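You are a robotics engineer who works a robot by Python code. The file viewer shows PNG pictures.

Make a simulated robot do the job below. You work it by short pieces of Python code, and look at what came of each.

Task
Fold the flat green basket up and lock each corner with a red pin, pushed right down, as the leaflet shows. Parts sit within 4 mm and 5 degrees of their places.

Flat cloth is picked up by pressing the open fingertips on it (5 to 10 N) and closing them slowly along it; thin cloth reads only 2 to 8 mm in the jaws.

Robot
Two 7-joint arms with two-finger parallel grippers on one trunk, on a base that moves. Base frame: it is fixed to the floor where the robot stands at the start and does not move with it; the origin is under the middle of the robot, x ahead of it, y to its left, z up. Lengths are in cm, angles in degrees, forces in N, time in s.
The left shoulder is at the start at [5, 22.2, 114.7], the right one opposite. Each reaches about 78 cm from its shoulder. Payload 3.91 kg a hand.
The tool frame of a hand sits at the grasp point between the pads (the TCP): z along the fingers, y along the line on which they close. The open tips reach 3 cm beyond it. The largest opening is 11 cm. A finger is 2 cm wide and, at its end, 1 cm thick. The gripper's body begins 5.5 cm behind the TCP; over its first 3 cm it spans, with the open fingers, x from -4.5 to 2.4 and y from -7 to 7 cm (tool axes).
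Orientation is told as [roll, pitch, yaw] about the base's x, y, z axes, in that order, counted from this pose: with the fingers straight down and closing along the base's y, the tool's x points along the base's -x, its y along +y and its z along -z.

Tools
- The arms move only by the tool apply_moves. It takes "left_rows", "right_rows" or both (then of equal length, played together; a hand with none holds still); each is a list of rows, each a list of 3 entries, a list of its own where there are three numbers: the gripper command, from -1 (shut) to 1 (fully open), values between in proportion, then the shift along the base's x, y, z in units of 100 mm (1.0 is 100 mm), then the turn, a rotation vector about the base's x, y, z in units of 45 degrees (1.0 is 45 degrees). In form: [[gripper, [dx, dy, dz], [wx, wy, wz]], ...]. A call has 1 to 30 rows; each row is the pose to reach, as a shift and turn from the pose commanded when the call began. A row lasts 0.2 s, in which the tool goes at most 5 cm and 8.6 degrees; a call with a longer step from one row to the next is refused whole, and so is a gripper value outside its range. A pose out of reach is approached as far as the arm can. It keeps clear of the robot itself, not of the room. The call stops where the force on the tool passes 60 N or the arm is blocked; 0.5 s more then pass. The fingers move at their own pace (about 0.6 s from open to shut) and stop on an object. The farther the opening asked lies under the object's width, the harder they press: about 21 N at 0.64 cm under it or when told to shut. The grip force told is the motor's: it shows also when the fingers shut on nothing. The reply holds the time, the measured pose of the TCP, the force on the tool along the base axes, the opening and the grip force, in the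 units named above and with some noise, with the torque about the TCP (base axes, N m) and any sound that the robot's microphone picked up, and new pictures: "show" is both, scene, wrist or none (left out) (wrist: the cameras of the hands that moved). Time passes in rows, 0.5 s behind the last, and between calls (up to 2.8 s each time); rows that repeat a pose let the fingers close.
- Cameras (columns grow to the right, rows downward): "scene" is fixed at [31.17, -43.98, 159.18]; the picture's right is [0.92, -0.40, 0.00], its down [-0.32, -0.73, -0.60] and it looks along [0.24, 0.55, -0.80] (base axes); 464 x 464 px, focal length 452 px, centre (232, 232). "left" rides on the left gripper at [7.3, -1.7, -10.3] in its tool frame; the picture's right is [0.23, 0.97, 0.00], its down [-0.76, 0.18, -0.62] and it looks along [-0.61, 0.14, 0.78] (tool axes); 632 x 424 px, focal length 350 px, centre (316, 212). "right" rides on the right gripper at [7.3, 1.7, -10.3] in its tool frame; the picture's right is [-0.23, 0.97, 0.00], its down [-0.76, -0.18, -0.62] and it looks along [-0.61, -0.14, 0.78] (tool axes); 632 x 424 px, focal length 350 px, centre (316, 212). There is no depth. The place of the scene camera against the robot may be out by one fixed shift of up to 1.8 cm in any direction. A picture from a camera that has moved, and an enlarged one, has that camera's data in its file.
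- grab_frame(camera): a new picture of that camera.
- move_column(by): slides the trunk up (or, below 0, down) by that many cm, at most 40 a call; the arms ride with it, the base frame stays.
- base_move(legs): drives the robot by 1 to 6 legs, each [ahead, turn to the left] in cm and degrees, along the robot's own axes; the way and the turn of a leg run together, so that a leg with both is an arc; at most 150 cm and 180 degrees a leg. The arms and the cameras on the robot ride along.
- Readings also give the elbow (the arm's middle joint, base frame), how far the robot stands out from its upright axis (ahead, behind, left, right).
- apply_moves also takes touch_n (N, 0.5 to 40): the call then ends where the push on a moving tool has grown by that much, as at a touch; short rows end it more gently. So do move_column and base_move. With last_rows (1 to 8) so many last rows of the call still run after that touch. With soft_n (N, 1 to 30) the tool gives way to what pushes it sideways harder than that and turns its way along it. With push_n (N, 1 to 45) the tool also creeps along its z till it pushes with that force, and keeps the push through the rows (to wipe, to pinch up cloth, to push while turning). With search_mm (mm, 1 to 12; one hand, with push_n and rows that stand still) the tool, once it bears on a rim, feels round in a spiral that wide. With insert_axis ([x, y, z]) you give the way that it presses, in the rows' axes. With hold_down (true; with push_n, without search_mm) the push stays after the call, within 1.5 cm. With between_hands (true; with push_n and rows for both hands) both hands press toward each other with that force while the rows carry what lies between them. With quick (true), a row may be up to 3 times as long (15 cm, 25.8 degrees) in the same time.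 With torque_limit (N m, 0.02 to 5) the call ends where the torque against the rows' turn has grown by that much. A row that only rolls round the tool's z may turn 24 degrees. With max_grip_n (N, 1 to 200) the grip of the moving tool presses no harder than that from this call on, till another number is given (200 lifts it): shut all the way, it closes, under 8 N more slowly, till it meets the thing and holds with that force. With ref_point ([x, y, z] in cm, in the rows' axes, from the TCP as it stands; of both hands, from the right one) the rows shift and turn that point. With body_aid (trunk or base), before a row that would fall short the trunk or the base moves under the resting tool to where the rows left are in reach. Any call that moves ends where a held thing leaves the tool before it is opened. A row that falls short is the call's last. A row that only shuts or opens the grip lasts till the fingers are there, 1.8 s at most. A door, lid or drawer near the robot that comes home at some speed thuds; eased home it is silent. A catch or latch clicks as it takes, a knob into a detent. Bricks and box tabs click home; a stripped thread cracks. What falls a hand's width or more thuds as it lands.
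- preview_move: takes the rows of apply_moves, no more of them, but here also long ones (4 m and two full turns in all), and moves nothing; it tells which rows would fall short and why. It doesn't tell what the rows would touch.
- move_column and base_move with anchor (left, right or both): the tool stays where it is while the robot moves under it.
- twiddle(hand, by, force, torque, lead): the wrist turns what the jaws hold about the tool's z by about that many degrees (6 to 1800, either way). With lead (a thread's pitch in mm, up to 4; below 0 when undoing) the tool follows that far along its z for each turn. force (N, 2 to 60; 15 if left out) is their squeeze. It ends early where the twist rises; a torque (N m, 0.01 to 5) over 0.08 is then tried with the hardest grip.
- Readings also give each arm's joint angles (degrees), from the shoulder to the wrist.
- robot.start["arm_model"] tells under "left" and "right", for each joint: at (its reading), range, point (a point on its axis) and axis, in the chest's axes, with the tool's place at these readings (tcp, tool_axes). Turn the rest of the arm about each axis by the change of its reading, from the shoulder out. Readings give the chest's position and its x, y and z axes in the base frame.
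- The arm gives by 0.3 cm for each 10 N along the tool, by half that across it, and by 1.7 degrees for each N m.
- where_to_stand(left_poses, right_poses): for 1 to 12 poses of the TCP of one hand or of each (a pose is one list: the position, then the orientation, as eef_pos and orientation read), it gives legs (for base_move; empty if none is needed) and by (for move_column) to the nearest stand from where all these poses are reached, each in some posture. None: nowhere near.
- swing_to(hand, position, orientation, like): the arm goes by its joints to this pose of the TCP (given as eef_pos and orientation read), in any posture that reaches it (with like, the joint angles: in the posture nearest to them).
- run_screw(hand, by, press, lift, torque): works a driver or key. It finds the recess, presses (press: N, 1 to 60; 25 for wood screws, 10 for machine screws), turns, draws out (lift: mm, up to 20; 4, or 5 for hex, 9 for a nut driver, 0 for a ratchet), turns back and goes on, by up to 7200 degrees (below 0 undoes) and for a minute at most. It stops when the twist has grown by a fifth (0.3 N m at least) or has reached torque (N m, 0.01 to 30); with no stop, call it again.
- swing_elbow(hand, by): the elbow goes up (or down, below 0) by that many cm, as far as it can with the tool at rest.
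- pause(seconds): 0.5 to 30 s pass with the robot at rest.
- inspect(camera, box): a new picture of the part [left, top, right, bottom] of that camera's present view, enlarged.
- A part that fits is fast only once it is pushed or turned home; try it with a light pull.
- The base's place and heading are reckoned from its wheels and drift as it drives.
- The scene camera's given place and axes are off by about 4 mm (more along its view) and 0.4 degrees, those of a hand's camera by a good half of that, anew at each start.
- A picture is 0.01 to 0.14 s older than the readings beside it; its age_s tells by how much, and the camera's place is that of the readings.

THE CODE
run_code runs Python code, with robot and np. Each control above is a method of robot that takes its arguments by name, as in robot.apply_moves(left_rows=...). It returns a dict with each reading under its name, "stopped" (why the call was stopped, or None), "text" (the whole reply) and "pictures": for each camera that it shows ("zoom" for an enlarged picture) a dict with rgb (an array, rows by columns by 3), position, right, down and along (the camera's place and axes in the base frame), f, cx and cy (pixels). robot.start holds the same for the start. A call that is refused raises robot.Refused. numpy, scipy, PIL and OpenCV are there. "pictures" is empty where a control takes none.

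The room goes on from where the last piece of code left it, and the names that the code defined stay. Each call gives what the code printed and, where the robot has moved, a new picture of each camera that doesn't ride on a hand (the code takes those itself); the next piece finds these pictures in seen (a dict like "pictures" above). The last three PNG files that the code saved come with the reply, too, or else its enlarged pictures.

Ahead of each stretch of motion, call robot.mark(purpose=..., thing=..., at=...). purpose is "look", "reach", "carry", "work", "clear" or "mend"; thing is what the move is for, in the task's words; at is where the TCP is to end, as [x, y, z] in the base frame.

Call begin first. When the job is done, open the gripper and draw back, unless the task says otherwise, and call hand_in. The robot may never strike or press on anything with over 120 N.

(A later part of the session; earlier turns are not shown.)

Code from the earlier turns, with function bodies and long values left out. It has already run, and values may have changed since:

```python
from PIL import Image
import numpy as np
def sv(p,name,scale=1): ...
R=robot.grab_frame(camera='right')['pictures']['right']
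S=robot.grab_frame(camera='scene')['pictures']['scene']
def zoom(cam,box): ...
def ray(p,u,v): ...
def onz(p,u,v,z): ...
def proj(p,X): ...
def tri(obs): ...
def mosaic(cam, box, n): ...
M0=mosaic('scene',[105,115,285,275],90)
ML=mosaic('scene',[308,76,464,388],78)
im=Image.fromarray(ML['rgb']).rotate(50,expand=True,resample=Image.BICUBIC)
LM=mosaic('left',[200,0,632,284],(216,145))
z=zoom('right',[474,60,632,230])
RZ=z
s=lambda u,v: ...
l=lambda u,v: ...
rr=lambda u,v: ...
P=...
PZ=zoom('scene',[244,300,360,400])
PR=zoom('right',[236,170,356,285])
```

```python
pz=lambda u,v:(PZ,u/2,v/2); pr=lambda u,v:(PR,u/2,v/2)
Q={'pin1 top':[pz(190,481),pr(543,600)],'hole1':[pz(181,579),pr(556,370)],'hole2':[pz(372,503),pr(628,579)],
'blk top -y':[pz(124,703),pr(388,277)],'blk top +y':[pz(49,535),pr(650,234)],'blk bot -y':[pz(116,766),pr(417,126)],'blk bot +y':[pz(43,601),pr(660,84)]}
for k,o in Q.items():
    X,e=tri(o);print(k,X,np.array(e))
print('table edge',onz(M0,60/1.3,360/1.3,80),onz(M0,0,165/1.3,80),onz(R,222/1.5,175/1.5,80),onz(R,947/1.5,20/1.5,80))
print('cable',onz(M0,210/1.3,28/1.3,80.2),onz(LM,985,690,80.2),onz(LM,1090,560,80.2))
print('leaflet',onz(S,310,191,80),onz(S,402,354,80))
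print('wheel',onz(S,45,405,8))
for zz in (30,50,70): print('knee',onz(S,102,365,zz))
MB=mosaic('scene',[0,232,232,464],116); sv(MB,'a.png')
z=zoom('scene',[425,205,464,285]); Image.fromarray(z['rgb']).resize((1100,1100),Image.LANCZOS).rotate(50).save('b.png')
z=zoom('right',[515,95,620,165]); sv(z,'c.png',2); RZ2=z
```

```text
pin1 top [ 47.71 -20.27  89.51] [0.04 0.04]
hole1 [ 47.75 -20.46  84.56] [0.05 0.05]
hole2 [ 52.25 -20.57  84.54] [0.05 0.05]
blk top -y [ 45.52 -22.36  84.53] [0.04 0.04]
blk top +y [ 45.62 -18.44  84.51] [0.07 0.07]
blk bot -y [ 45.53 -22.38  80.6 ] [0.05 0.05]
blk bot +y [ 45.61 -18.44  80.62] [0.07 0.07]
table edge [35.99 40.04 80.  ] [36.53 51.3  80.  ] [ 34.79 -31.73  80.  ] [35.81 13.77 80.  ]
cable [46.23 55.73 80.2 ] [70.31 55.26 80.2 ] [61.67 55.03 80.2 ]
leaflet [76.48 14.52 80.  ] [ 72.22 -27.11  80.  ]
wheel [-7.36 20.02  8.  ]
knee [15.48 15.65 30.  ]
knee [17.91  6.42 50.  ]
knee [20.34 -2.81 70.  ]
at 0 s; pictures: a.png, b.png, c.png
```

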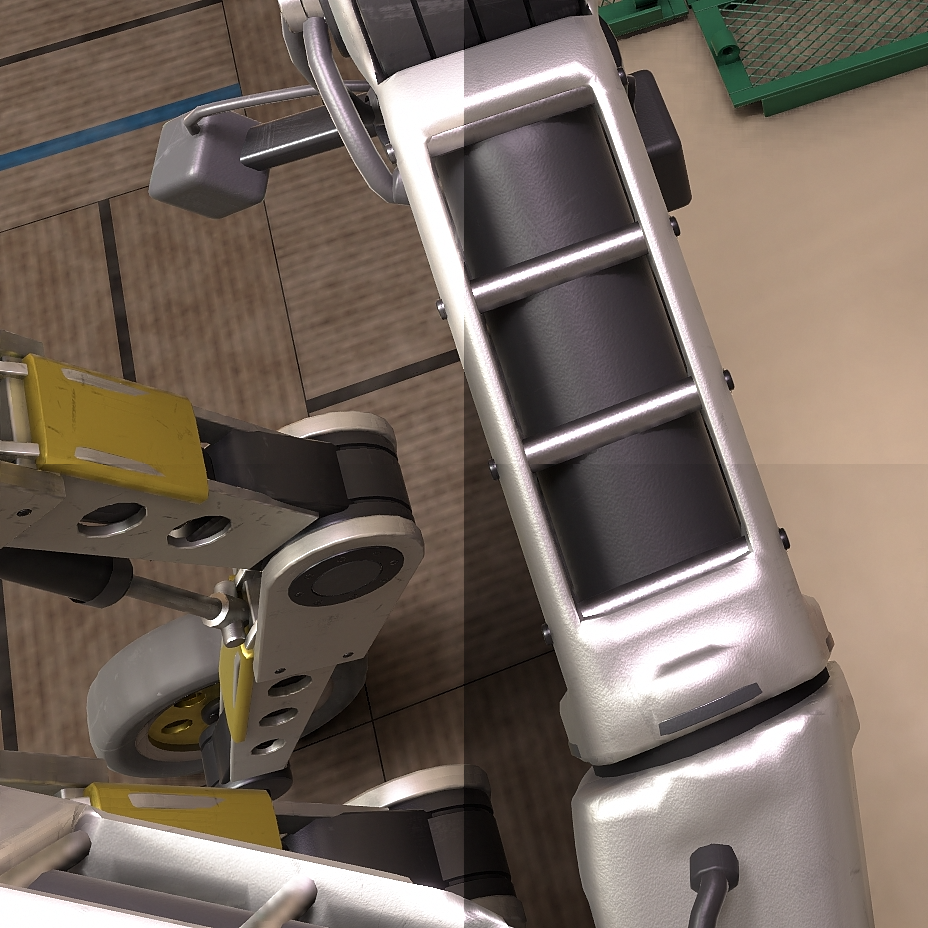

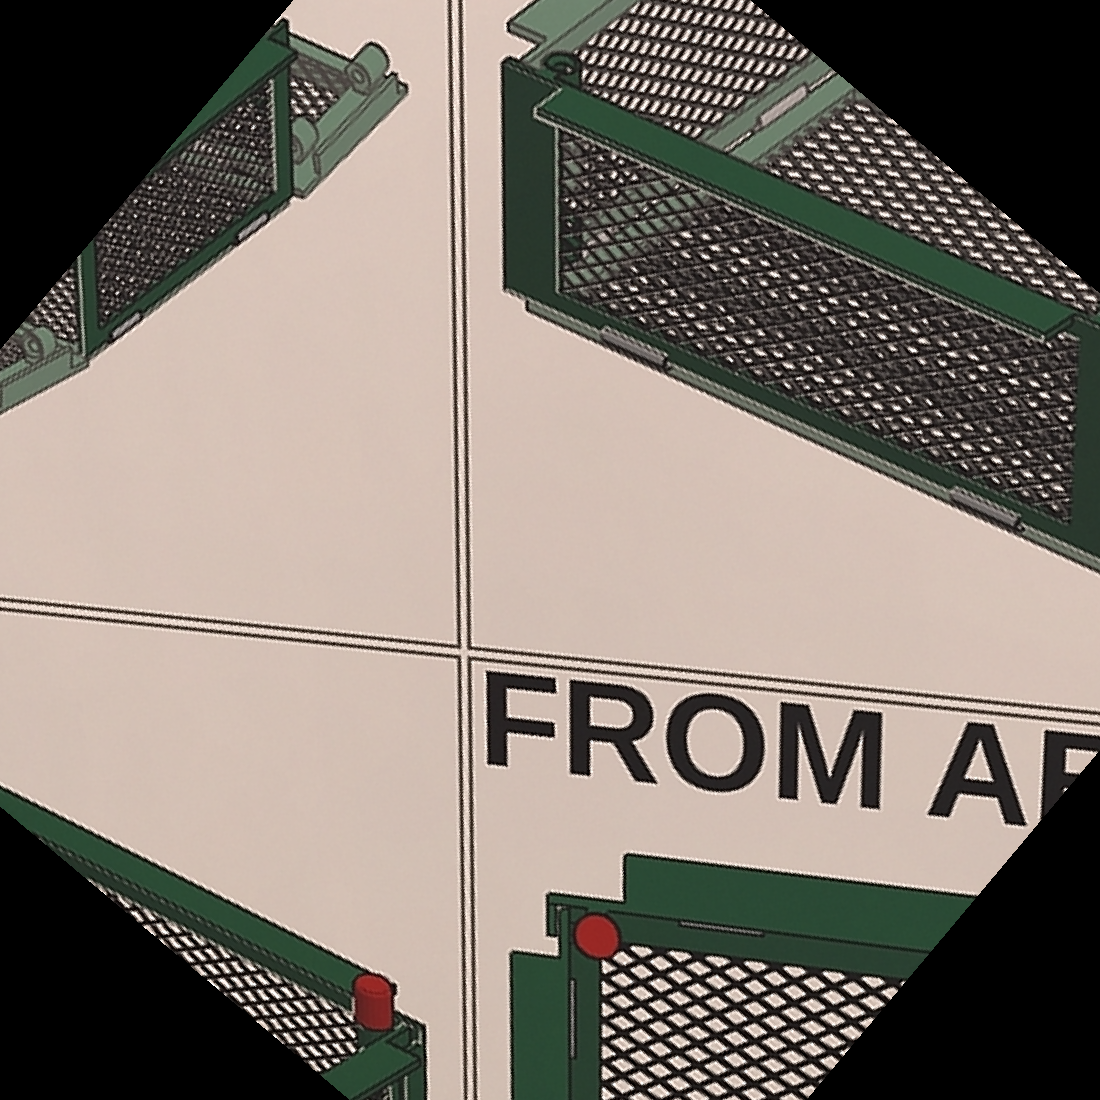

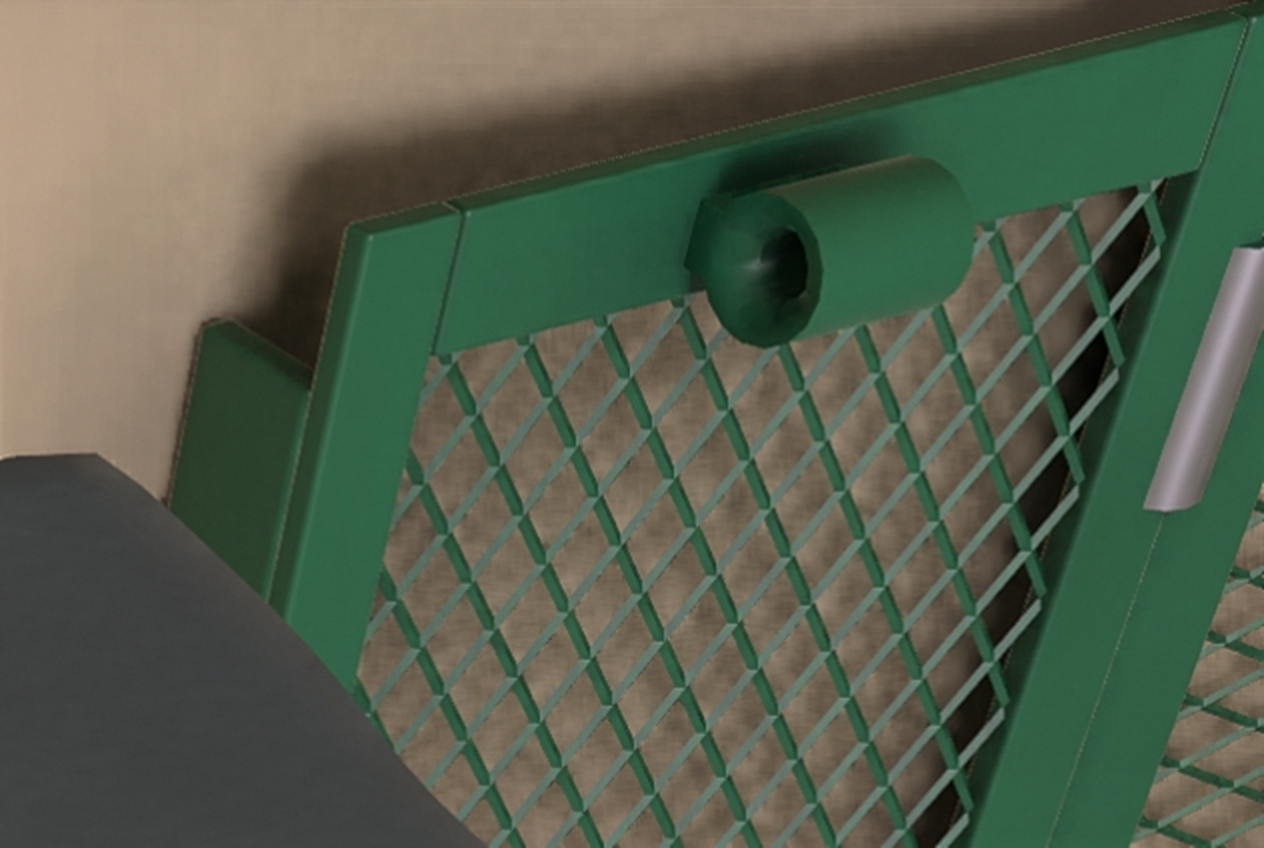

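```python
from scipy.optimize import least_squares
from scipy.spatial.transform import Rotation as Rot, Slerp
def adj(p,c):
    q=dict(p); Rm=Rot.from_rotvec(np.radians(c[3:6])).as_matrix()
    q['position']=np.array(p['position'])+c[:3]
    for k in('right','down','along'): q[k]=Rm@np.array(p[k])
    return q
names=['cx','cy','psi','z0','a','b','h','ya','xb','ws','wl','dc','zc','wr','dr','de','ze','xe','dt','zt','ye','dl','zl','bx','by','bpsi','bh','bw','bl','pitch','ph']
x0=dict(cx=51.4,cy=26,psi=-2,z0=80.3,a=11.3,b=8.5,h=.5,ya=6.7,xb=5,ws=8.2,wl=11.8,dc=7.8,zc=1.9,wr=6.5,dr=8.1,de=4.5,ze=2.1,xe=7.6,dt=7.2,zt=2.5,ye=10.2,dl=1.9,zl=1.6,bx=54.5,by=-20.6,bpsi=-1,bh=4,bw=2,bl=9,pitch=4.5,ph=9)
def Rz(d): return Rot.from_euler('z',d,degrees=True).as_matrix()
class NS: pass
def obs0(m):
    B=lambda x,y,z: np.array([m.cx,m.cy,m.z0])+Rz(m.psi)@np.array([x,y,z])
    K=lambda x,y,z: np.array([m.bx,m.by,m.z0])+Rz(m.bpsi)@np.array([x,y,z])
    r2=lambda u,v:(RZ2,u/2,v/2)
    return [
    (B(m.ws,-m.a-m.dc,m.zc),[('s',s(1028,797)),('l',l(74,303))]),
    (B(-m.ws,-m.a-m.dc,m.zc),[('s',s(526,959)),('r',rr(832,270)),('r',r2(364,235))]),
    (B(-m.ws,m.a+m.dc,m.zc),[('s',s(215,176)),('l',l(1219,123))]),
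    (B(m.ws,m.a+m.dc,m.zc),[('l',l(931,515))]),
    (B(m.xb,-m.a,m.h),[('s',s(842,669)),('l',l(293,265))]),
    (B(-m.xb,-m.a,m.h),[('s',s(550,759)),('r',rr(1186,328))]),
    (B(-m.xb,m.a,m.h),[('s',s(360,313)),('l',l(951,150))]),
    (B(m.xb,m.a,m.h),[('l',l(803,399))]),
    (B(m.b,-m.ya,m.h),[('s',s(887,543)),('l',l(379,374))]),
    (B(m.b,m.ya,m.h),[('s',s(755,297)),('l',l(670,445))]),
    (B(-m.b,m.ya,m.h),[('s',s(299,420)),('l',l(900,8))]),
    (B(-m.b,-m.ya,m.h),[('s',s(406,688))]),
    (B(m.b+m.dc,-m.wl,m.zc),[('s',s(1161,563)),('l',l(222,517))]),
    (B(-m.wr,-m.a-m.dr,0),[('s',s(581,979)),('r',r2(200,322))]),
    (B(m.wr,-m.a-m.dr,0),[('s',s(986,848))]),
    (B(m.xe,-m.a-m.de,m.ze),[('s',s(967,718)),('l',l(164,313))]),
    (B(-m.xe,-m.a-m.de,m.ze),[('s',s(510,862)),('r',r2(840,251))]),
    (B(-m.xe,m.a+m.de,m.ze),[('s',s(252,222)),('l',l(1130,116))]),
    (B(m.xe,m.a+m.de,m.ze),[('l',l(874,490))]),
    (B(m.b+m.dt,-m.ye,m.zt),[('s',s(1128,526)),('l',l(255,518))]),
    (B(m.b+m.dt,m.ye,m.zt),[('s',s(898,150)),('l',l(678,611))]),
    (B(-m.b-m.dt,m.ye,m.zt),[('s',s(68,391))]),
    (B(m.b+m.dl,-m.ye,m.zl),[('s',s(982,583)),('l',l(283,405))]),
    (B(m.b+m.dl,m.ye,m.zl),[('s',s(766,199))]),
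    (B(-m.b-m.dl,m.ye,m.zl),[('s',s(213,351))]),
    (B(-m.b-m.dl,-m.ye,m.zl),[('s',s(375,772))]),
    (K(-m.bl,-m.bw,m.bh),[('s',pz(124,703)),('r',pr(388,277))]),
    (K(-m.bl,m.bw,m.bh),[('s',pz(49,535)),('r',pr(650,234))]),
    (K(-m.bl,-m.bw,0),[('s',pz(116,766)),('r',pr(417,126))]),
    (K(-m.bl,m.bw,0),[('s',pz(43,601)),('r',pr(660,84))]),
    (K(m.bl,-m.bw,m.bh),[('s',pz(873,399))]),(K(m.bl,-m.bw,0),[('s',pz(836,470))]),
    (K(-1.5*m.pitch,0,m.bh),[('s',pz(181,579)),('r',pr(556,370))]),
    (K(-.5*m.pitch,0,m.bh),[('s',pz(372,503)),('r',pr(628,579))]),
    (K(.5*m.pitch,0,m.bh),[('s',pz(558,429))]),(K(1.5*m.pitch,0,m.bh),[('s',pz(739,356))]),
    ]
def mk(x):
    m=NS()
    for n,v in zip(names,x): setattr(m,n,v)
    return m
def res(x):
    m=mk(x); n=len(names); C={'s':x[n:n+6],'l':x[n+6:n+12],'r':x[n+12:n+18]}
    out=[]
    for X,os_ in obs0(m):
        for c,(p,u,v) in os_:
            q=adj(p,C[c]); d=np.linalg.norm(X-q['position'])
            out+=list((proj(q,X)-[u,v])*d/p['f']/0.05)
    out+=list(C['s'][:3]/0.9)+list(C['s'][3:]/0.3)
    for c in 'lr': out+=list(C[c][:3]/0.2)+list(C[c][3:]/0.2)
    return np.array(out)
sol=least_squares(res,np.r_[[x0[n] for n in names],np.zeros(18)])
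sd=np.sqrt(np.diag(np.linalg.pinv(sol.jac.T@sol.jac)))
m=mk(sol.x)
print({n:(round(v,2),round(e,2)) for n,v,e in zip(names,sol.x.tolist(),sd.tolist())}); n=len(names)
print(sol.x[n:].reshape(3,6),sd[n:].reshape(3,6),np.sqrt(np.mean(sol.fun**2)),np.abs(sol.fun).max())
CS=sol.x[n:n+6]
FZ=zoom('scene',[170,85,248,163]); sv(FZ,'a.png',2)
LF=mosaic('left',[0,60,632,340],(316,212)); sv(LF,'b.png')
```

```text
{'cx': (51.28, 0.22), 'cy': (25.71, 0.27), 'psi': (-1.68, 0.14), 'z0': (80.5, 0.37), 'a': (11.0, 0.1), 'b': (8.52, 0.07), 'h': (0.68, 0.08), 'ya': (6.54, 0.06), 'xb': (5.05, 0.05), 'ws': (8.28, 0.07), 'wl': (11.57, 0.11), 'dc': (7.85, 0.07), 'zc': (1.68, 0.09), 'wr': (6.79, 0.07), 'dr': (8.07, 0.09), 'de': (4.42, 0.04), 'ze': (2.07, 0.09), 'xe': (7.65, 0.07), 'dt': (7.29, 0.07), 'zt': (2.03, 0.09), 'ye': (10.1, 0.09), 'dl': (1.98, 0.03), 'zl': (1.58, 0.09), 'bx': (54.42, 0.25), 'by': (-20.4, 0.24), 'bpsi': (-1.59, 0.18), 'bh': (3.94, 0.06), 'bw': (1.96, 0.02), 'bl': (8.89, 0.08), 'pitch': (4.46, 0.04), 'ph': (1322.92, 0.0)}
[[ 0.69  0.33 -0.26  0.03  0.48 -0.01]
 [ 0.06 -0.19  0.01  0.05  0.17  0.01]
 [-0.09  0.17  0.01  0.09  0.09  0.06]] [[0.24 0.43 0.41 0.11 0.1  0.14]
 [0.17 0.18 0.15 0.13 0.13 0.14]
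 [0.17 0.17 0.15 0.15 0.18 0.14]] 0.9189714787069942 5.639563458535499
Traceback (most recent call last):
  File "code7", line 74, in <module>
    LF=mosaic('left',[0,60,632,340],(316,212)); sv(LF,'b.png')
  File "code3", line 29, in mosaic
    z=zoom(cam,[x,y,x+sw,y+sh]);
  File "code3", line 3, in zoom
    return robot.inspect(camera=cam,box=[int(b) for b in box])['pictures']['zoom']
           ~~~~~~~~~~~~~^^^^^^^^^^^^^^^^^^^^^^^^^^^^^^^^^^^^^^
Refused: 484 is not a number from 0 to 424
at 0 s; pictures: a.png
```

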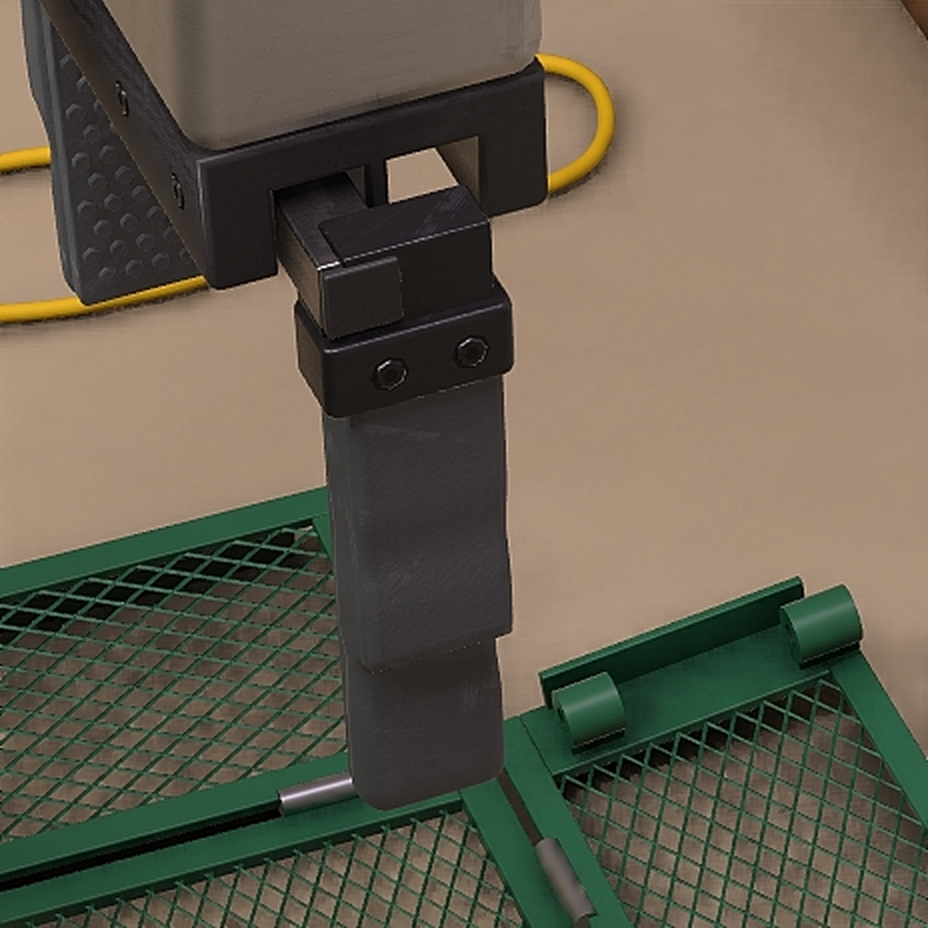

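```python
from PIL import ImageDraw
C={'s':sol.x[n:n+6],'l':sol.x[n+6:n+12],'r':sol.x[n+12:n+18]}
for i,(X,os_) in enumerate(obs0(m)):
    for c,(p,u,v) in os_:
        q=adj(p,C[c]); e=(proj(q,X)-[u,v])*np.linalg.norm(X-q['position'])/p['f']
        if np.abs(e).max()>0.07: print(i,c,e)
R0=np.diag([-1.,1,-1])
def o2R(o): return Rot.from_euler('xyz',o,degrees=True).as_matrix()@R0
def R2o(Rm): return Rot.from_matrix(Rm@R0.T).as_euler('xyz',degrees=True)
def ov(p,segs=(),pts=(),scale=2,gain=1.0):
    im=Image.fromarray(np.clip(p['rgb']*gain,0,255).astype(np.uint8)); im=im.resize((int(im.width*scale),int(im.height*scale)),Image.LANCZOS); d=ImageDraw.Draw(im)
    for sg in segs: d.line([tuple(proj(p,X)*scale) for X in sg],fill=(255,255,0),width=1)
    for X in pts:
        u,v=proj(p,X)*scale; d.line([u-5,v,u+5,v],fill=(255,0,255)); d.line([u,v-5,u,v+5],fill=(255,0,255))
    return im
def fsegs(st,h):
    T=np.array(st[h+'_eef_pos']);Rm=o2R(st[h+'_orientation']);w=st[h+'_opening']/2;out=[]
    for sg in(-1,1):
        out.append([T+Rm@np.array(v) for v in[(-1,sg*w,-3),(-1,sg*w,3),(1,sg*w,3),(1,sg*w,-3)]])
        out.append([T+Rm@np.array(v) for v in[(1,sg*w,3),(1,sg*(w+1),3),(1,sg*(w+1),0),(1,sg*w,0)]])
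    return out
def tile(ims,nc,name):
    w=max(i.width for i in ims);h=max(i.height for i in ims);nr=-(-len(ims)//nc);o=Image.new('RGB',(w*nc,h*nr))
    for k,i in enumerate(ims): o.paste(i,((k%nc)*w,(k//nc)*h))
    o.save(name)
st=robot.start
FT=[('left',zoom('left',[90,85,216,170])),('left',zoom('left',[405,145,531,230])),('right',zoom('right',[100,150,226,235])),('right',zoom('right',[425,90,551,175]))]
tile([ov(p,fsegs(st,h),scale=1.25,gain=1.5) for h,p in FT],2,'a.png')
ov(adj(FZ,CS),fsegs(st,'left')).save('b.png')
```

```text
2 s [-0.05  0.09]
9 s [-0.11 -0.14]
10 l [-0.06 -0.09]
13 s [-0.02  0.08]
15 s [-0.01 -0.08]
17 s [-0.   0.1]
19 s [0.01 0.1 ]
20 s [0.08 0.1 ]
20 l [-0.09 -0.06]
21 s [-0.09 -0.28]
24 s [0.08 0.02]
at 0 s; pictures: a.png, b.png
```

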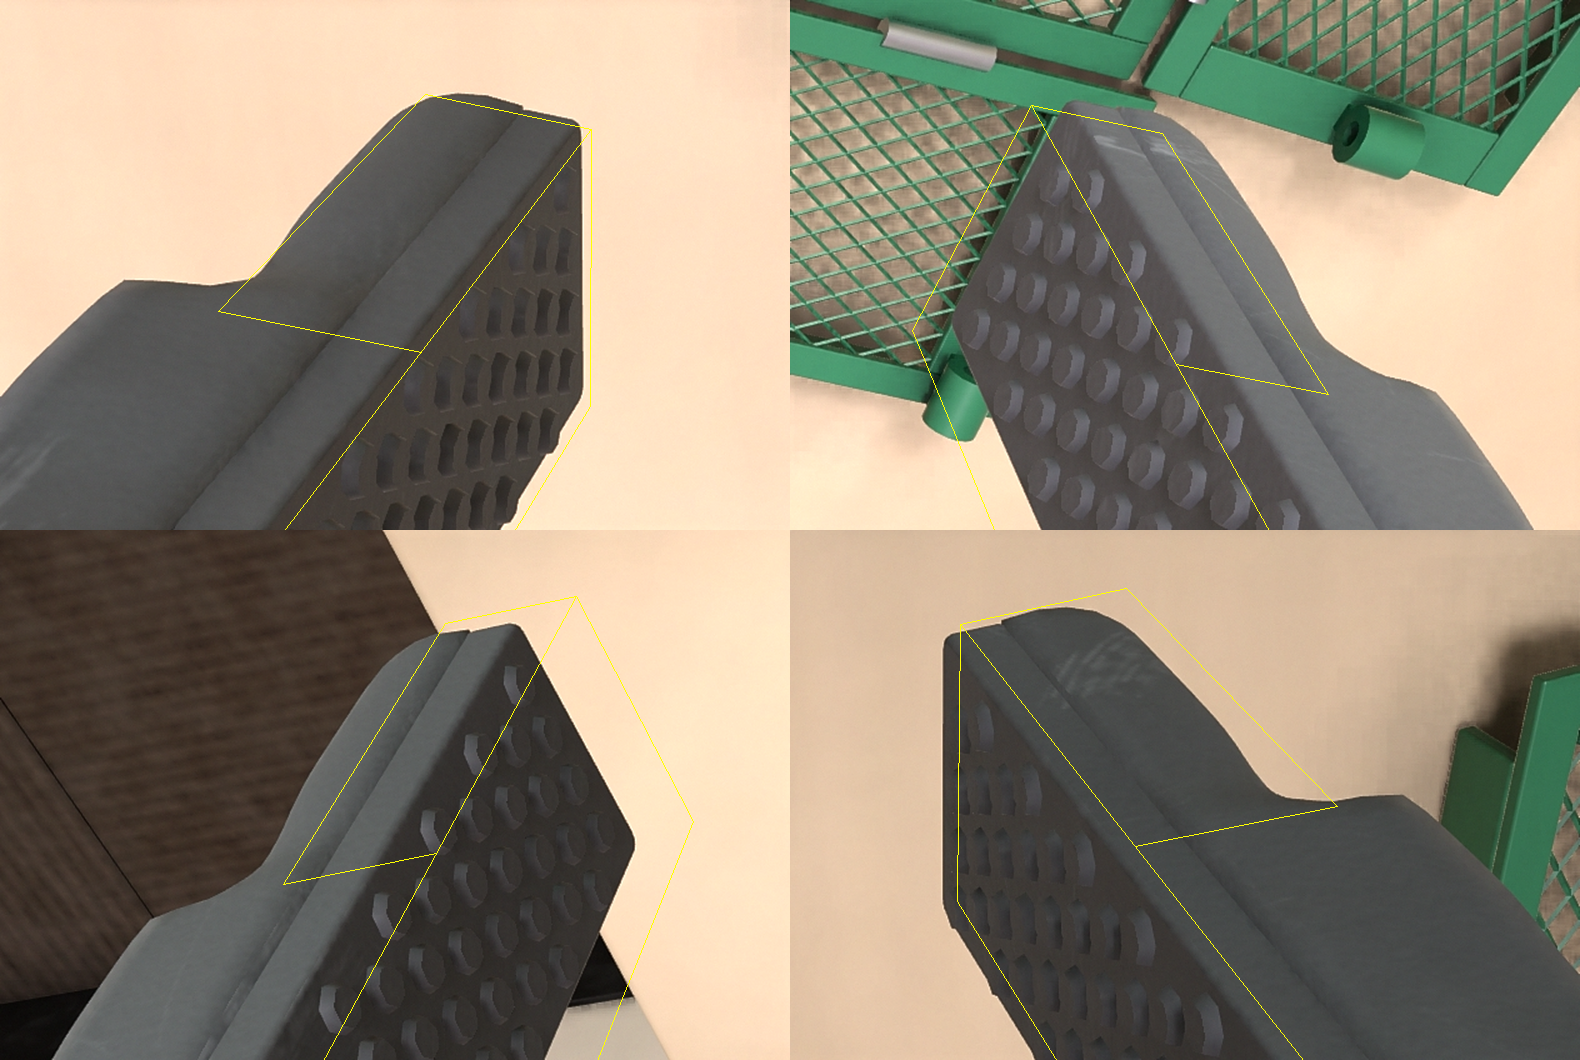

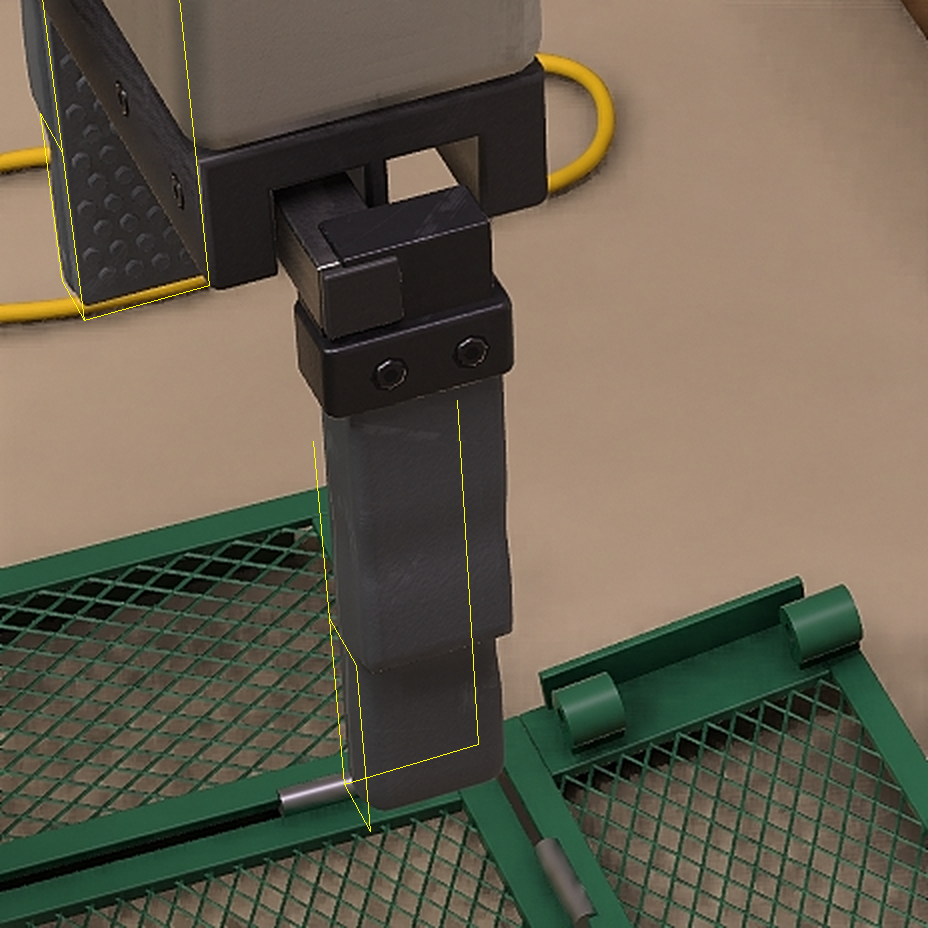

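```python
def adjc(p,c):
    # correction in the camera's own axes
    q=dict(p); A=np.array([p['right'],p['down'],p['along']]).T
    q['position']=np.array(p['position'])+A@c[:3]
    A2=A@Rot.from_rotvec(np.radians(c[3:6])).as_matrix()
    q['right'],q['down'],q['along']=A2.T
    return q
def campt(p,h,v):
    # tool point -> base, by the picture's own camera pose
    A=np.array([p['right'],p['down'],p['along']]).T
    Rm=A@CAMR[h].T
    return np.array(p['position'])+Rm@(np.array(v)-CAMP[h])
CAMR={};CAMP={}
for h in('left','right'):
    As=[];Ps=[]
    for k in range(8):
        g=robot.grab_frame(camera=h); p=g['pictures'][h]
        if k==0: print(list(g.keys()))
        As.append(np.array([p['right'],p['down'],p['along']]).T);Ps.append(p['position'])
    print(np.std(Ps,0),np.std(As,0).max())
    Rm=o2R(st[h+'_orientation']); CAMR[h]=Rm.T@np.mean(As,0); CAMP[h]=Rm.T@(np.mean(Ps,0)-np.array(st[h+'_eef_pos']))
    print(CAMP[h],np.round(CAMR[h].T,4).tolist())
def pose_for(pt,o,v):
    return np.array(pt,float)-o2R(o)@np.array(v,float)
def PO(pt,o,v=(0,0,0)): return [float(x) for x in np.r_[pose_for(pt,o,v),o]]
w=3.5
Rp=[PO([42.2,7.8,81.5],[50,0,0],(0,-w,3)),PO([42.4,14.5,87.5],[10,0,0],(0,-w,3)),PO([34.8,15.3,81.5],[50,0,0],(0,-w,3)),PO([61,-20.6,91],[0,0,0]),PO([59,15.4,91],[0,0,0]),PO([59,15.4,101],[0,0,0]),PO([43.4,15.8,101],[0,0,0])]
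Lp=[PO([43.3,44,81.5],[-50,0,0],(0,w,3)),PO([43,37,87.5],[-10,0,0],(0,w,3)),PO([67.8,36,81.5],[-50,0,0],(0,w,3)),PO([52.2,-20.3,91],[0,0,0]),PO([59.3,35.6,91],[0,0,0]),PO([44,36,101],[0,0,0])]
for a,b in((Lp,Rp),(Lp[:3]+Lp[4:],Rp),(Lp[:2],Rp[:2]),(Lp[:2]+Lp[3:],Rp),(Lp+[PO([61,-20.6,91],[0,0,0])],Rp[:3])):
    print(robot.where_to_stand(left_poses=a,right_poses=b)['text'])
```

```text
['stopped', 'text', 'taken', 'pictures']
[0. 0. 0.] 2.220446049250313e-16
[  7.31  -1.69 -10.29] [[0.2287, 0.9735, -0.0001], [-0.7617, 0.1789, -0.6227], [-0.6062, 0.1426, 0.7824]]
['stopped', 'text', 'taken', 'pictures']
[0. 0. 0.] 1.1102230246251565e-16
[  7.34   1.53 -10.32] [[-0.2265, 0.974, 0.0009], [-0.7612, -0.1764, -0.6241], [-0.6077, -0.142, 0.7813]]
legs: None
by: None
legs: [[0.0, 63.4], [33.54, 0.0], [0.0, -63.4]]
by: 0.0
legs: [[0.0, 45.0], [10.61, 0.0], [0.0, -45.0]]
by: 0.0
legs: None
by: None
legs: None
by: None
at 0 s; pictures: scene
```

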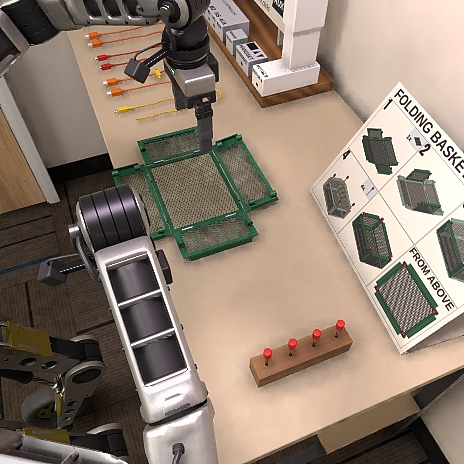

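```python
AM=robot.start['arm_model']
def rodr(a,t):
    K=np.array([[0,-a[2],a[1]],[a[2],0,-a[0]],[-a[1],a[0],0]]);return np.eye(3)+np.sin(t)*K+(1-np.cos(t))*K@K
def fk(h,q,full=False):
    M=AM[h];Rm=np.eye(3);t=np.zeros(3);ax=[];pt=[]
    for i in range(7):
        a=np.array(M['axis'][i]);a=a/np.linalg.norm(a);p=np.array(M['point'][i]);ax.append(Rm@a);pt.append(Rm@p+t)
        Ri=rodr(a,np.radians(q[i]-M['at'][i]));t=t+Rm@(p-Ri@p);Rm=Rm@Ri
    P_=Rm@np.array(M['tcp'])+t;Rt=Rm@np.array(M['tool_axes']).T
    return (P_,Rt,np.array(ax),np.array(pt)) if full else (P_,Rt)
def ik(h,P_,Rt,q0=None,it=150):
    rg=np.array(AM[h]['range']);q=np.array(AM[h]['at'] if q0 is None else q0,float);mid=rg.mean(1);hw=(rg[:,1]-rg[:,0])/2
    for k in range(it):
        p,Rm,ax,pt=fk(h,q,True);e=np.r_[P_-p,20*Rot.from_matrix(Rt@Rm.T).as_rotvec()]
        J=np.vstack([np.cross(ax,p-pt).T,20*ax.T]);Jp=J.T@np.linalg.inv(J@J.T+2*np.eye(6))
        g=-((q-mid)/hw)**7*0.1*(k<it-30)
        dq=Jp@e+(np.eye(7)-Jp@J)@g;dq*=min(1,0.2/np.abs(dq).max()) if np.abs(dq).max()>0 else 1
        q=np.clip(q+np.degrees(dq),rg[:,0],rg[:,1])
    return q,np.linalg.norm(e),np.min(hw-np.abs(q-mid))
def test(h,poses,bx,by,hd,cz):
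    out=[];q=None
    for ps in poses:
        P_=Rz(-hd)@(np.array(ps[:3])-[bx,by,cz]);Rt=Rz(-hd)@o2R(ps[3:])
        q,e,mg=ik(h,P_,Rt,q); wd=np.linalg.norm(P_-19*Rt[:,2]-AM[h]['point'][1])
        out.append((round(float(wd),1),round(float(e),1),round(float(mg))))
    return out
pins=[[47.7,-20.2,91,0,0,0],[52.2,-20.3,91,0,0,0],[56.6,-20.4,91,0,0,0],[61.1,-20.6,91,0,0,0]]
cor=[[43.4,15.8,91,0,0,0],[58.7,15.4,91,0,0,0],[44,36,91,0,0,0],[59.3,35.6,91,0,0,0]]
for stand in[(0,0,0,114.7),(15,0,0,114.7),(15,0,0,108),(15,3,-25,112),(15,5,-15,112),(15,10,0,112)]:
    print(stand);print(' L fold',test('left',Lp[:3],*stand),'pins',test('left',pins,*stand),'cor',test('left',cor,*stand))
    print(' R fold',test('right',Rp[:3],*stand),'pins',test('right',pins,*stand),'cor',test('right',cor,*stand))
```

```text
(0, 0, 0, 114.7)
 L fold [(55.3, 9.0, 0), (41.2, 0.0, 20), (70.8, 12.8, 0)] pins [(60.4, 15.0, 0), (63.7, 19.5, 0), (67.1, 18.2, 2), (70.7, 17.6, 3)] cor [(39.2, 0.0, 34), (54.3, 0.0, 26), (41.6, 0.0, 23), (56.1, 0.2, 0)]
 R fold [(43.5, 0.0, 45), (52.4, 0.0, 9), (41.0, 0.0, 38)] pins [(43.0, 0.0, 32), (47.5, 0.0, 33), (51.8, 0.0, 27), (56.3, 0.0, 14)] cor [(54.2, 0.0, 4), (65.7, 6.5, 0), (70.2, 34.1, 0), (79.5, 31.0, 0)]
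(15, 0, 0, 114.7)
 L fold [(46.2, 11.6, 0), (28.0, 0.0, 13), (58.0, 9.2, 0)] pins [(50.9, 0.4, 0), (53.5, 2.0, 0), (56.4, 5.8, 0), (59.5, 13.0, 0)] cor [(24.7, 0.0, 6), (39.6, 0.0, 34), (28.1, 0.0, 13), (41.8, 0.0, 23)]
 R fold [(31.6, 0.0, 21), (43.0, 0.0, 11), (31.8, 0.0, 16)] pins [(28.2, 0.0, 13), (32.6, 0.0, 24), (36.9, 0.0, 33), (41.4, 0.0, 33)] cor [(44.9, 0.0, 8), (54.2, 0.0, 5), (63.1, 29.8, 0), (70.1, 38.6, 0)]
(15, 0, 0, 108)
 L fold [(44.3, 3.2, 0), (27.6, 0.0, 12), (56.4, 5.2, 0)] pins [(50.7, 0.4, 0), (53.4, 1.8, 0), (56.2, 5.3, 0), (59.4, 12.3, 0)] cor [(24.3, 0.0, 5), (39.3, 0.0, 30), (27.7, 0.0, 13), (41.6, 0.0, 23)]
 R fold [(28.7, 0.0, 15), (42.7, 0.0, 11), (28.9, 0.0, 15)] pins [(27.8, 0.0, 13), (32.3, 0.0, 23), (36.7, 0.0, 29), (41.2, 0.0, 29)] cor [(44.7, 0.0, 8), (54.0, 0.0, 5), (63.0, 28.7, 0), (69.9, 37.3, 0)]
(15, 3, -25, 112)
 L fold [(42.5, 6.8, 0), (21.7, 0.3, 0), (50.7, 9.9, 0)] pins [(45.3, 0.0, 24), (47.5, 0.0, 26), (49.9, 0.0, 26), (52.7, 0.0, 25)] cor [(15.5, 8.8, 0), (30.4, 0.0, 18), (21.3, 0.9, 0), (33.8, 0.0, 26)]
 R fold [(37.0, 0.0, 34), (46.5, 6.0, 0), (34.5, 0.0, 23)] pins [(37.6, 0.0, 33), (42.1, 0.0, 33), (46.5, 0.0, 32), (51.0, 0.0, 25)] cor [(48.4, 8.7, 0), (59.7, 20.1, 0), (64.8, 39.0, 0), (73.7, 48.1, 0)]
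(15, 5, -15, 112)
 L fold [(40.2, 4.0, 0), (21.4, 0.8, 0), (51.2, 2.0, 0)] pins [(50.5, 0.0, 8), (52.7, 0.0, 8), (55.2, 0.0, 6), (58.0, 1.4, 0)] cor [(20.2, 2.3, 0), (34.6, 0.0, 28), (21.5, 0.7, 0), (35.4, 0.0, 28)]
 R fold [(33.1, 0.0, 25), (42.7, 0.0, 6), (30.9, 0.0, 20)] pins [(33.8, 0.0, 26), (38.3, 0.0, 32), (42.7, 0.0, 32), (47.1, 0.0, 30)] cor [(44.6, 0.0, 2), (55.6, 5.8, 0), (61.6, 30.7, 0), (70.0, 40.2, 0)]
(15, 10, 0, 112)
 L fold [(37.8, 4.3, 0), (23.7, 0.0, 4), (53.0, 1.1, 0)] pins [(59.3, 20.2, 0), (61.6, 23.1, 0), (64.1, 27.2, 0), (67.0, 32.1, 0)] cor [(28.7, 0.0, 15), (42.2, 0.0, 34), (24.4, 0.0, 5), (39.5, 0.0, 30)]
 R fold [(26.6, 0.0, 10), (34.7, 0.0, 29), (23.9, 0.0, 4)] pins [(28.9, 0.0, 15), (33.3, 0.0, 25), (37.6, 0.0, 29), (42.0, 0.0, 30)] cor [(36.6, 0.0, 26), (47.6, 0.0, 26), (53.9, 11.3, 0), (61.9, 21.0, 0)]
at 0 s; pictures: none, as the robot has not moved
```

```python
CMD={h:[np.array(st[h+'_eef_pos']),o2R(st[h+'_orientation'])] for h in('left','right')}
def row(h,P_,Rm,g):
    return [float(g),[float(v) for v in (np.array(P_)-CMD[h][0])/10],[float(v) for v in np.degrees(Rot.from_matrix(Rm@CMD[h][1].T).as_rotvec())/45]]
for h,ps in(('left',Lp[0]),('right',Rp[0]),('left',[59.3,35.6,91,0,0,0]),('left',[61.5,35.6,91,0,0,0]),('left',[45,-17,95,0,0,0])):
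    r=robot.preview_move(**{h+'_rows':[row(h,ps[:3],o2R(ps[3:]),1)]}); print(h,np.array(ps),r['text'])
```

```text
left [ 43.3   44.05  86.11 -50.     0.     0.  ] left hand would fall short: row 1 (row 1: joint 7 at its end (1 is at the shoulder); short by 9.1 cm and 12.0 degrees; another posture of the arm reaches the last pose; with body_aid the robot looks for a place from which the rows are in reach)
right [42.2   7.75 86.11 50.    0.    0.  ] every row is in reach
left [59.3 35.6 91.   0.   0.   0. ] every row is in reach
left [61.5 35.6 91.   0.   0.   0. ] left hand would fall short: row 1 (row 1: joint 7 at its end (1 is at the shoulder); short by 2.6 cm and 0.0 degrees; another posture of the arm reaches the last pose; with body_aid the robot looks for a place from which the rows are in reach)
left [ 45 -17  95   0   0   0] every row is in reach
at 0 s; pictures: scene
```

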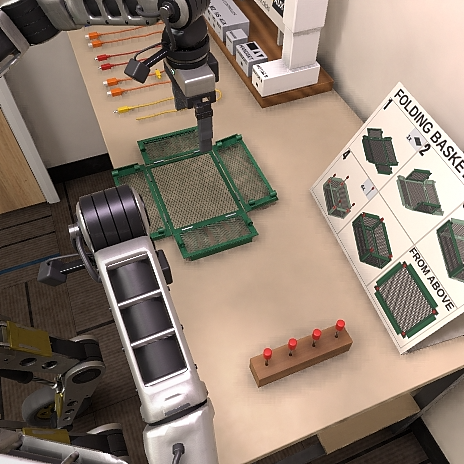

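```python
def ik(h,P_,Rt,q0=None):
    rg=np.array(AM[h]['range']);q=np.array(AM[h]['at'] if q0 is None else q0,float);mid=rg.mean(1);hw=(rg[:,1]-rg[:,0])/2
    q=np.clip(q,rg[:,0]+.5,rg[:,1]-.5)
    def f(q):
        p,Rm=fk(h,q);return np.r_[P_-p,20*Rot.from_matrix(Rt@Rm.T).as_rotvec(),0.01*np.maximum(0,35-(hw-np.abs(q-mid)))]
    so=least_squares(f,q,bounds=(rg[:,0],rg[:,1]),max_nfev=60,x_scale=20)
    return so.x,np.linalg.norm(so.fun[:6]),np.min(hw-np.abs(so.x-mid))
for stand in[(12,26,0,114.7),(10,22,8,114.7),(8,20,15,114.7)]:
    print(stand);print(' L fold',test('left',Lp[:3]+[PO([35.4,37,81.5],[-50,0,0],(0,w,3))],*stand))
    print(' R fold',test('right',Rp[:3]+[PO([67,14.5,81.5],[50,0,0],(0,-w,3))],*stand),'pins',test('right',pins,*stand),'cor',test('right',cor,*stand),test('right',[c[:5]+[30] for c in cor],*stand))
print('board',onz(S,262,107,80.5),onz(S,333,90,80.5),'tower',onz(S,262,97,83),onz(S,290,70,88))
print('floor things',onz(R,130/1.5,90/1.5,0),onz(R,145/1.5,228/1.5,0),onz(R,130/1.5,90/1.5,20),'cabinet',onz(S,58,203,0),'wall',onz(S,100,172,0))
fobs=[('left',FT[0][1],581,121,1,-1),('left',FT[0][1],583,397,-1,-1),('left',FT[1][1],278,98,1,1),('left',FT[1][1],162,322,-1,1),
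('right',FT[2][1],515,92,1,-1),('right',FT[2][1],637,313,-1,-1),('right',FT[3][1],154,106,1,1),('right',FT[3][1],153,380,-1,1)]
CAMP={'left':np.array([7.31,-1.7,-10.3]),'right':np.array([7.31,1.7,-10.3])}
def res(x):
    m=mk(x); n=len(names); C={'s':x[n:n+6],'l':x[n+6:n+12],'r':x[n+12:n+18]}; fw,po,tz=x[n+18:n+21]
    out=[(fw-1)/.05,(po-.1)/.1,(tz-3)/.05,m.ph-9]
    for i,(X,os_) in enumerate(obs0(m)):
        if i==21: continue
        for c,(p,u,v) in os_:
            q=adjc(p,C[c]); d=np.linalg.norm(X-q['position'])
            out+=list((proj(q,X)-[u,v])*d/p['f']/0.05)
    for h,p,u,v,sx,sy in fobs:
        X=campt(p,h,(sx*fw,sy*(5.5+po),tz));q=adjc(p,C[h[0]]); out+=list((proj(q,X)-[u/1.25,v/1.25])*15/p['f']/0.03)
    X=np.array(st['left_eef_pos'])+o2R(st['left_orientation'])@np.array([fw,5.5+po,tz]); q=adjc(FZ,C['s']); out+=list((proj(q,X)-[41,153])*85/FZ['f']/0.08)
    out+=list(C['s'][:3]/0.9)+list(C['s'][3:]/0.3)
    for c in 'lr': out+=list(C[c][:3]/0.2)+list(C[c][3:]/0.2)
    return np.array(out)
sol=least_squares(res,np.r_[[x0[n] for n in names],np.zeros(18),1,.1,3])
sd=np.sqrt(np.diag(np.linalg.pinv(sol.jac.T@sol.jac)))
m=mk(sol.x)
print({n:(round(v,2),round(e,2)) for n,v,e in zip(names,sol.x.tolist(),sd.tolist())}); n=len(names)
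print(sol.x[n:n+18].reshape(3,6),sol.x[n+18:],np.sqrt(np.mean(sol.fun**2)),np.abs(sol.fun).max())
CC={'scene':sol.x[n:n+6],'left':sol.x[n+6:n+12],'right':sol.x[n+12:n+18]}
```

```text
(12, 26, 0, 114.7)
 L fold [(32.7, 0.0, 18), (28.6, 0.0, 14), (53.4, 0.0, 6), (24.9, 0.0, 6)]
 R fold [(31.9, 0.0, 17), (27.9, 0.0, 13), (24.4, 0.0, 5), (52.8, 0.0, 6)] pins [(39.2, 0.0, 8), (42.9, 0.0, 6), (46.6, 0.0, 3), (50.6, 0.4, 0)] cor [(29.4, 0.0, 16), (43.5, 0.0, 35), (42.3, 0.0, 20), (53.1, 0.0, 15)] [(29.4, 0.0, 16), (43.5, 0.0, 25), (42.3, 0.0, 20), (53.1, 0.0, 15)]
(10, 22, 8, 114.7)
 L fold [(38.1, 0.0, 12), (32.4, 0.0, 23), (58.6, 1.9, 0), (29.5, 0.0, 16)]
 R fold [(30.1, 0.0, 18), (28.2, 0.0, 14), (23.4, 0.0, 3), (51.6, 0.0, 11)] pins [(36.6, 0.0, 14), (40.4, 0.0, 12), (44.2, 0.0, 10), (48.3, 0.0, 5)] cor [(29.9, 0.0, 17), (43.5, 0.0, 35), (44.1, 0.0, 21), (54.2, 0.0, 17)] [(29.9, 0.0, 17), (43.5, 0.0, 29), (44.1, 0.0, 21), (54.2, 0.0, 17)]
(8, 20, 15, 114.7)
 L fold [(42.8, 0.0, 7), (36.7, 0.0, 33), (63.4, 4.9, 0), (33.9, 0.0, 20)]
 R fold [(29.5, 0.0, 16), (28.2, 0.0, 14), (23.1, 0.0, 2), (51.1, 0.0, 12)] pins [(35.7, 0.0, 16), (39.5, 0.0, 14), (43.3, 0.0, 12), (47.4, 0.0, 7)] cor [(29.9, 0.0, 17), (43.3, 0.0, 35), (44.5, 0.0, 27), (54.4, 0.0, 22)] [(29.9, 0.0, 17), (43.3, 0.0, 31), (44.5, 0.0, 27), (54.4, 0.0, 22)]
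board [79.36 46.62 80.5 ] [101.28  45.49  80.5 ] tower [79.7  47.62 83.  ] [88.55 49.23 88.  ]
floor things [ 38.12 -87.98   0.  ] [  67.29 -104.56    0.  ] [ 35.7  -74.59  20.  ] cabinet [ 11.46 113.44   0.  ] wall [ 34.02 125.44   0.  ]
{'cx': (51.52, 0.08), 'cy': (25.85, 0.09), 'psi': (-1.79, 0.1), 'z0': (80.28, 0.18), 'a': (11.07, 0.04), 'b': (8.57, 0.03), 'h': (0.69, 0.07), 'ya': (6.58, 0.03), 'xb': (5.08, 0.02), 'ws': (8.33, 0.03), 'wl': (11.6, 0.06), 'dc': (7.9, 0.03), 'zc': (1.7, 0.08), 'wr': (6.83, 0.04), 'dr': (8.11, 0.05), 'de': (4.45, 0.03), 'ze': (2.08, 0.08), 'xe': (7.7, 0.03), 'dt': (7.24, 0.04), 'zt': (2.31, 0.09), 'ye': (10.19, 0.04), 'dl': (1.99, 0.03), 'zl': (1.59, 0.08), 'bx': (54.58, 0.12), 'by': (-20.5, 0.08), 'bpsi': (-1.56, 0.15), 'bh': (3.94, 0.05), 'bw': (1.97, 0.02), 'bl': (8.94, 0.04), 'pitch': (4.49, 0.03), 'ph': (9.0, 1.0)}
[[ 0.14  0.19  0.38  0.12 -0.04  0.13]
 [-0.1   0.05  0.   -0.03 -0.06  0.11]
 [ 0.06 -0.05  0.02  0.21  0.12  0.09]] [0.99 0.17 3.  ] 0.570401973563162 1.9502986137156668
at 0 s; pictures: none, as the robot has not moved
```

```python
A=lambda p,c: adjc(p,CC[c])
print('table edge',onz(A(M0,'scene'),60/1.3,360/1.3,80.25),onz(A(M0,'scene'),0,165/1.3,80.25),onz(A(R,'right'),222/1.5,175/1.5,80.25),onz(A(R,'right'),947/1.5,20/1.5,80.25))
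def pv(h,poses,off=(0,0,0),g=0.3):
    rows=[row(h,np.array(ps[:3])-off,o2R(ps[3:]),g) for ps in poses]
    try: return robot.preview_move(**{h+'_rows':rows})['text']
    except robot.Refused as e: return 'REF '+str(e)
for off in[(12,26,0),(10,26,0),(10,26,-5),(8,27,-5)]:
    print(off)
    print(' L',pv('left',Lp[:2]+[[58,40,98,-30,0,0],Lp[2],PO([61,36,87.5],[-40,0,0],(0,w,3))],off))
    print(' R',pv('right',Rp[:2]+[[38,10,96,30,0,0],Rp[2],PO([42,15,87.5],[40,0,0],(0,-w,3))],off))
    print(' Rp',pv('right',[pins[0][:5]+[-20],[59.3,35.6,100,0,0,20],[59.3,35.6,92,0,0,20],pins[1][:5]+[-20],[44,36,100,0,0,20],[44,36,92,0,0,20],pins[2][:5]+[-20],cor[1],pins[3][:5]+[-20],cor[0]],off))
```

```text
table edge [36.17 39.78 80.25] [36.72 51.01 80.25] [ 34.55 -31.32  80.25] [35.61 13.77 80.25]
(12, 26, 0)
 L every row is in reach
 R right hand would fall short: row 3, 4 (row 3: joint 4 at its end (1 is at the shoulder); short by 1.9 cm and 4.0 degrees; another posture of the arm reaches the last pose; with body_aid the robot looks for a place from which the rows are in reach)
 Rp right hand would fall short: row 2, 3, 4 (row 2: the arm would meet the other arm; short by 4.9 cm and 3.0 degrees; another posture of the arm reaches the last pose; with body_aid the robot looks for a place from which the rows are in reach)
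(10, 26, 0)
 L every row is in reach
 R every row is in reach
 Rp right hand would fall short: row 2, 3, 4 (row 2: the arm would meet the other arm; short by 5.6 cm and 4.0 degrees; another posture of the arm reaches the last pose; with body_aid the robot looks for a place from which the rows are in reach)
(10, 26, -5)
 L every row is in reach
 R every row is in reach
 Rp right hand would fall short: row 2, 3, 4 (row 2: the arm would meet the other arm; short by 4.1 cm and 3.0 degrees; another posture of the arm reaches the last pose; with body_aid the robot looks for a place from which the rows are in reach)
(8, 27, -5)
 L every row is in reach
 R every row is in reach
 Rp right hand would fall short: row 2, 3, 4 (row 2: the arm would meet the other arm; short by 3.0 cm and 2.0 degrees; another posture of the arm reaches the last pose; with body_aid the robot looks for a place from which the rows are in reach)
at 0 s; pictures: scene
```

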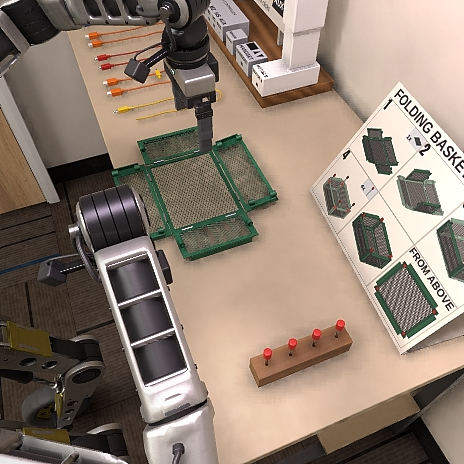

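```python
robot.mark(purpose='reach',thing='green basket',at=[59.5,41,110.3])
r=robot.base_move(legs=[[0,68.5],[27.7,0],[0,-68.5]]); print(r['text']); st=r
```

```text
time_s: 7.9
left_eef_pos: [59.16, 41.85, 110.36]
left_orientation: [0.0, 0.1, 1.4]
left_ft_force: [-0.2, 0.2, 0.4]
left_moment: [-0.01, -0.03, 0.0]
left_opening: 10.99
left_grasp_force: 0.1
left_joint angles: [105.9, 30.5, -86.3, 80.2, -78.2, 103.8, -128.4]
left_elbow: [40.24, 62.16, 122.04]
right_eef_pos: [41.91, 13.44, 103.92]
right_orientation: [0.0, 0.0, 1.4]
right_ft_force: [-0.3, -0.3, -0.8]
right_moment: [0.02, 0.02, 0.02]
right_opening: 11.02
right_grasp_force: 0.0
right_joint angles: [77.9, 37.5, -58.0, 128.0, -82.3, 115.1, -90.5]
right_elbow: [40.33, -12.63, 110.74]
trunk travel left (down, up): [-38.9, 9.4]
robot x, y, heading: [10.0, 25.78, 1.2]
stands out: [54.3, 29.3, 42.1, 46.0]
chest position: [10.01, 25.75, 114.65]
chest axes: [[0.9997, 0.0225, 0.0], [-0.0225, 0.9997, -0.0001], [0.0, 0.0001, 1.0]]
at 8 s; pictures: scene
```

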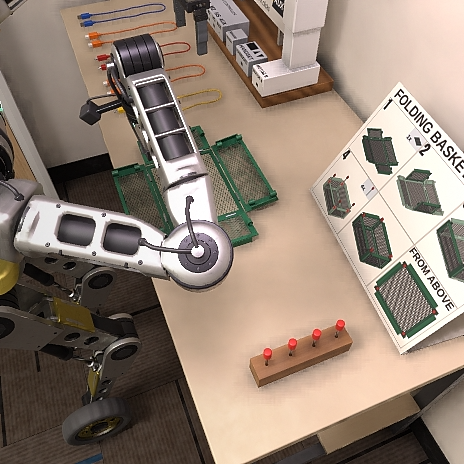

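```python
BK=dict(cx=m.cx,cy=m.cy,psi=m.psi,z0=m.z0)
def B(x,y,z,bk=None):
    bk=bk or BK
    return np.array([bk['cx'],bk['cy'],bk['z0']])+Rz(bk['psi'])@np.array([x,y,z],float)
def flatpts():
    o=[]
    for sx in(-1,1):
        for sy in(-1,1):
            o+=[B(sx*m.ws,sy*(m.a+m.dc),m.zc),B(sx*m.xb,sy*m.a,m.h),B(sx*m.b,sy*m.ya,m.h),B(sx*(m.b+m.dc),sy*m.wl,m.zc),B(sx*m.wr,sy*(m.a+m.dr),0)]
    return o
def full(h): return A(mosaic(h,[0,0,632,424],(316,212)),h)
L1=full('left');R1=full('right')
ov(L1,pts=flatpts(),scale=1).save('a.png');ov(R1,pts=flatpts(),scale=1).save('b.png')
z=A(zoom('scene',[100,150,190,240]),'scene'); ov(z,pts=flatpts()).save('c.png')
```

```text
at 8 s; pictures: a.png, b.png, c.png
```

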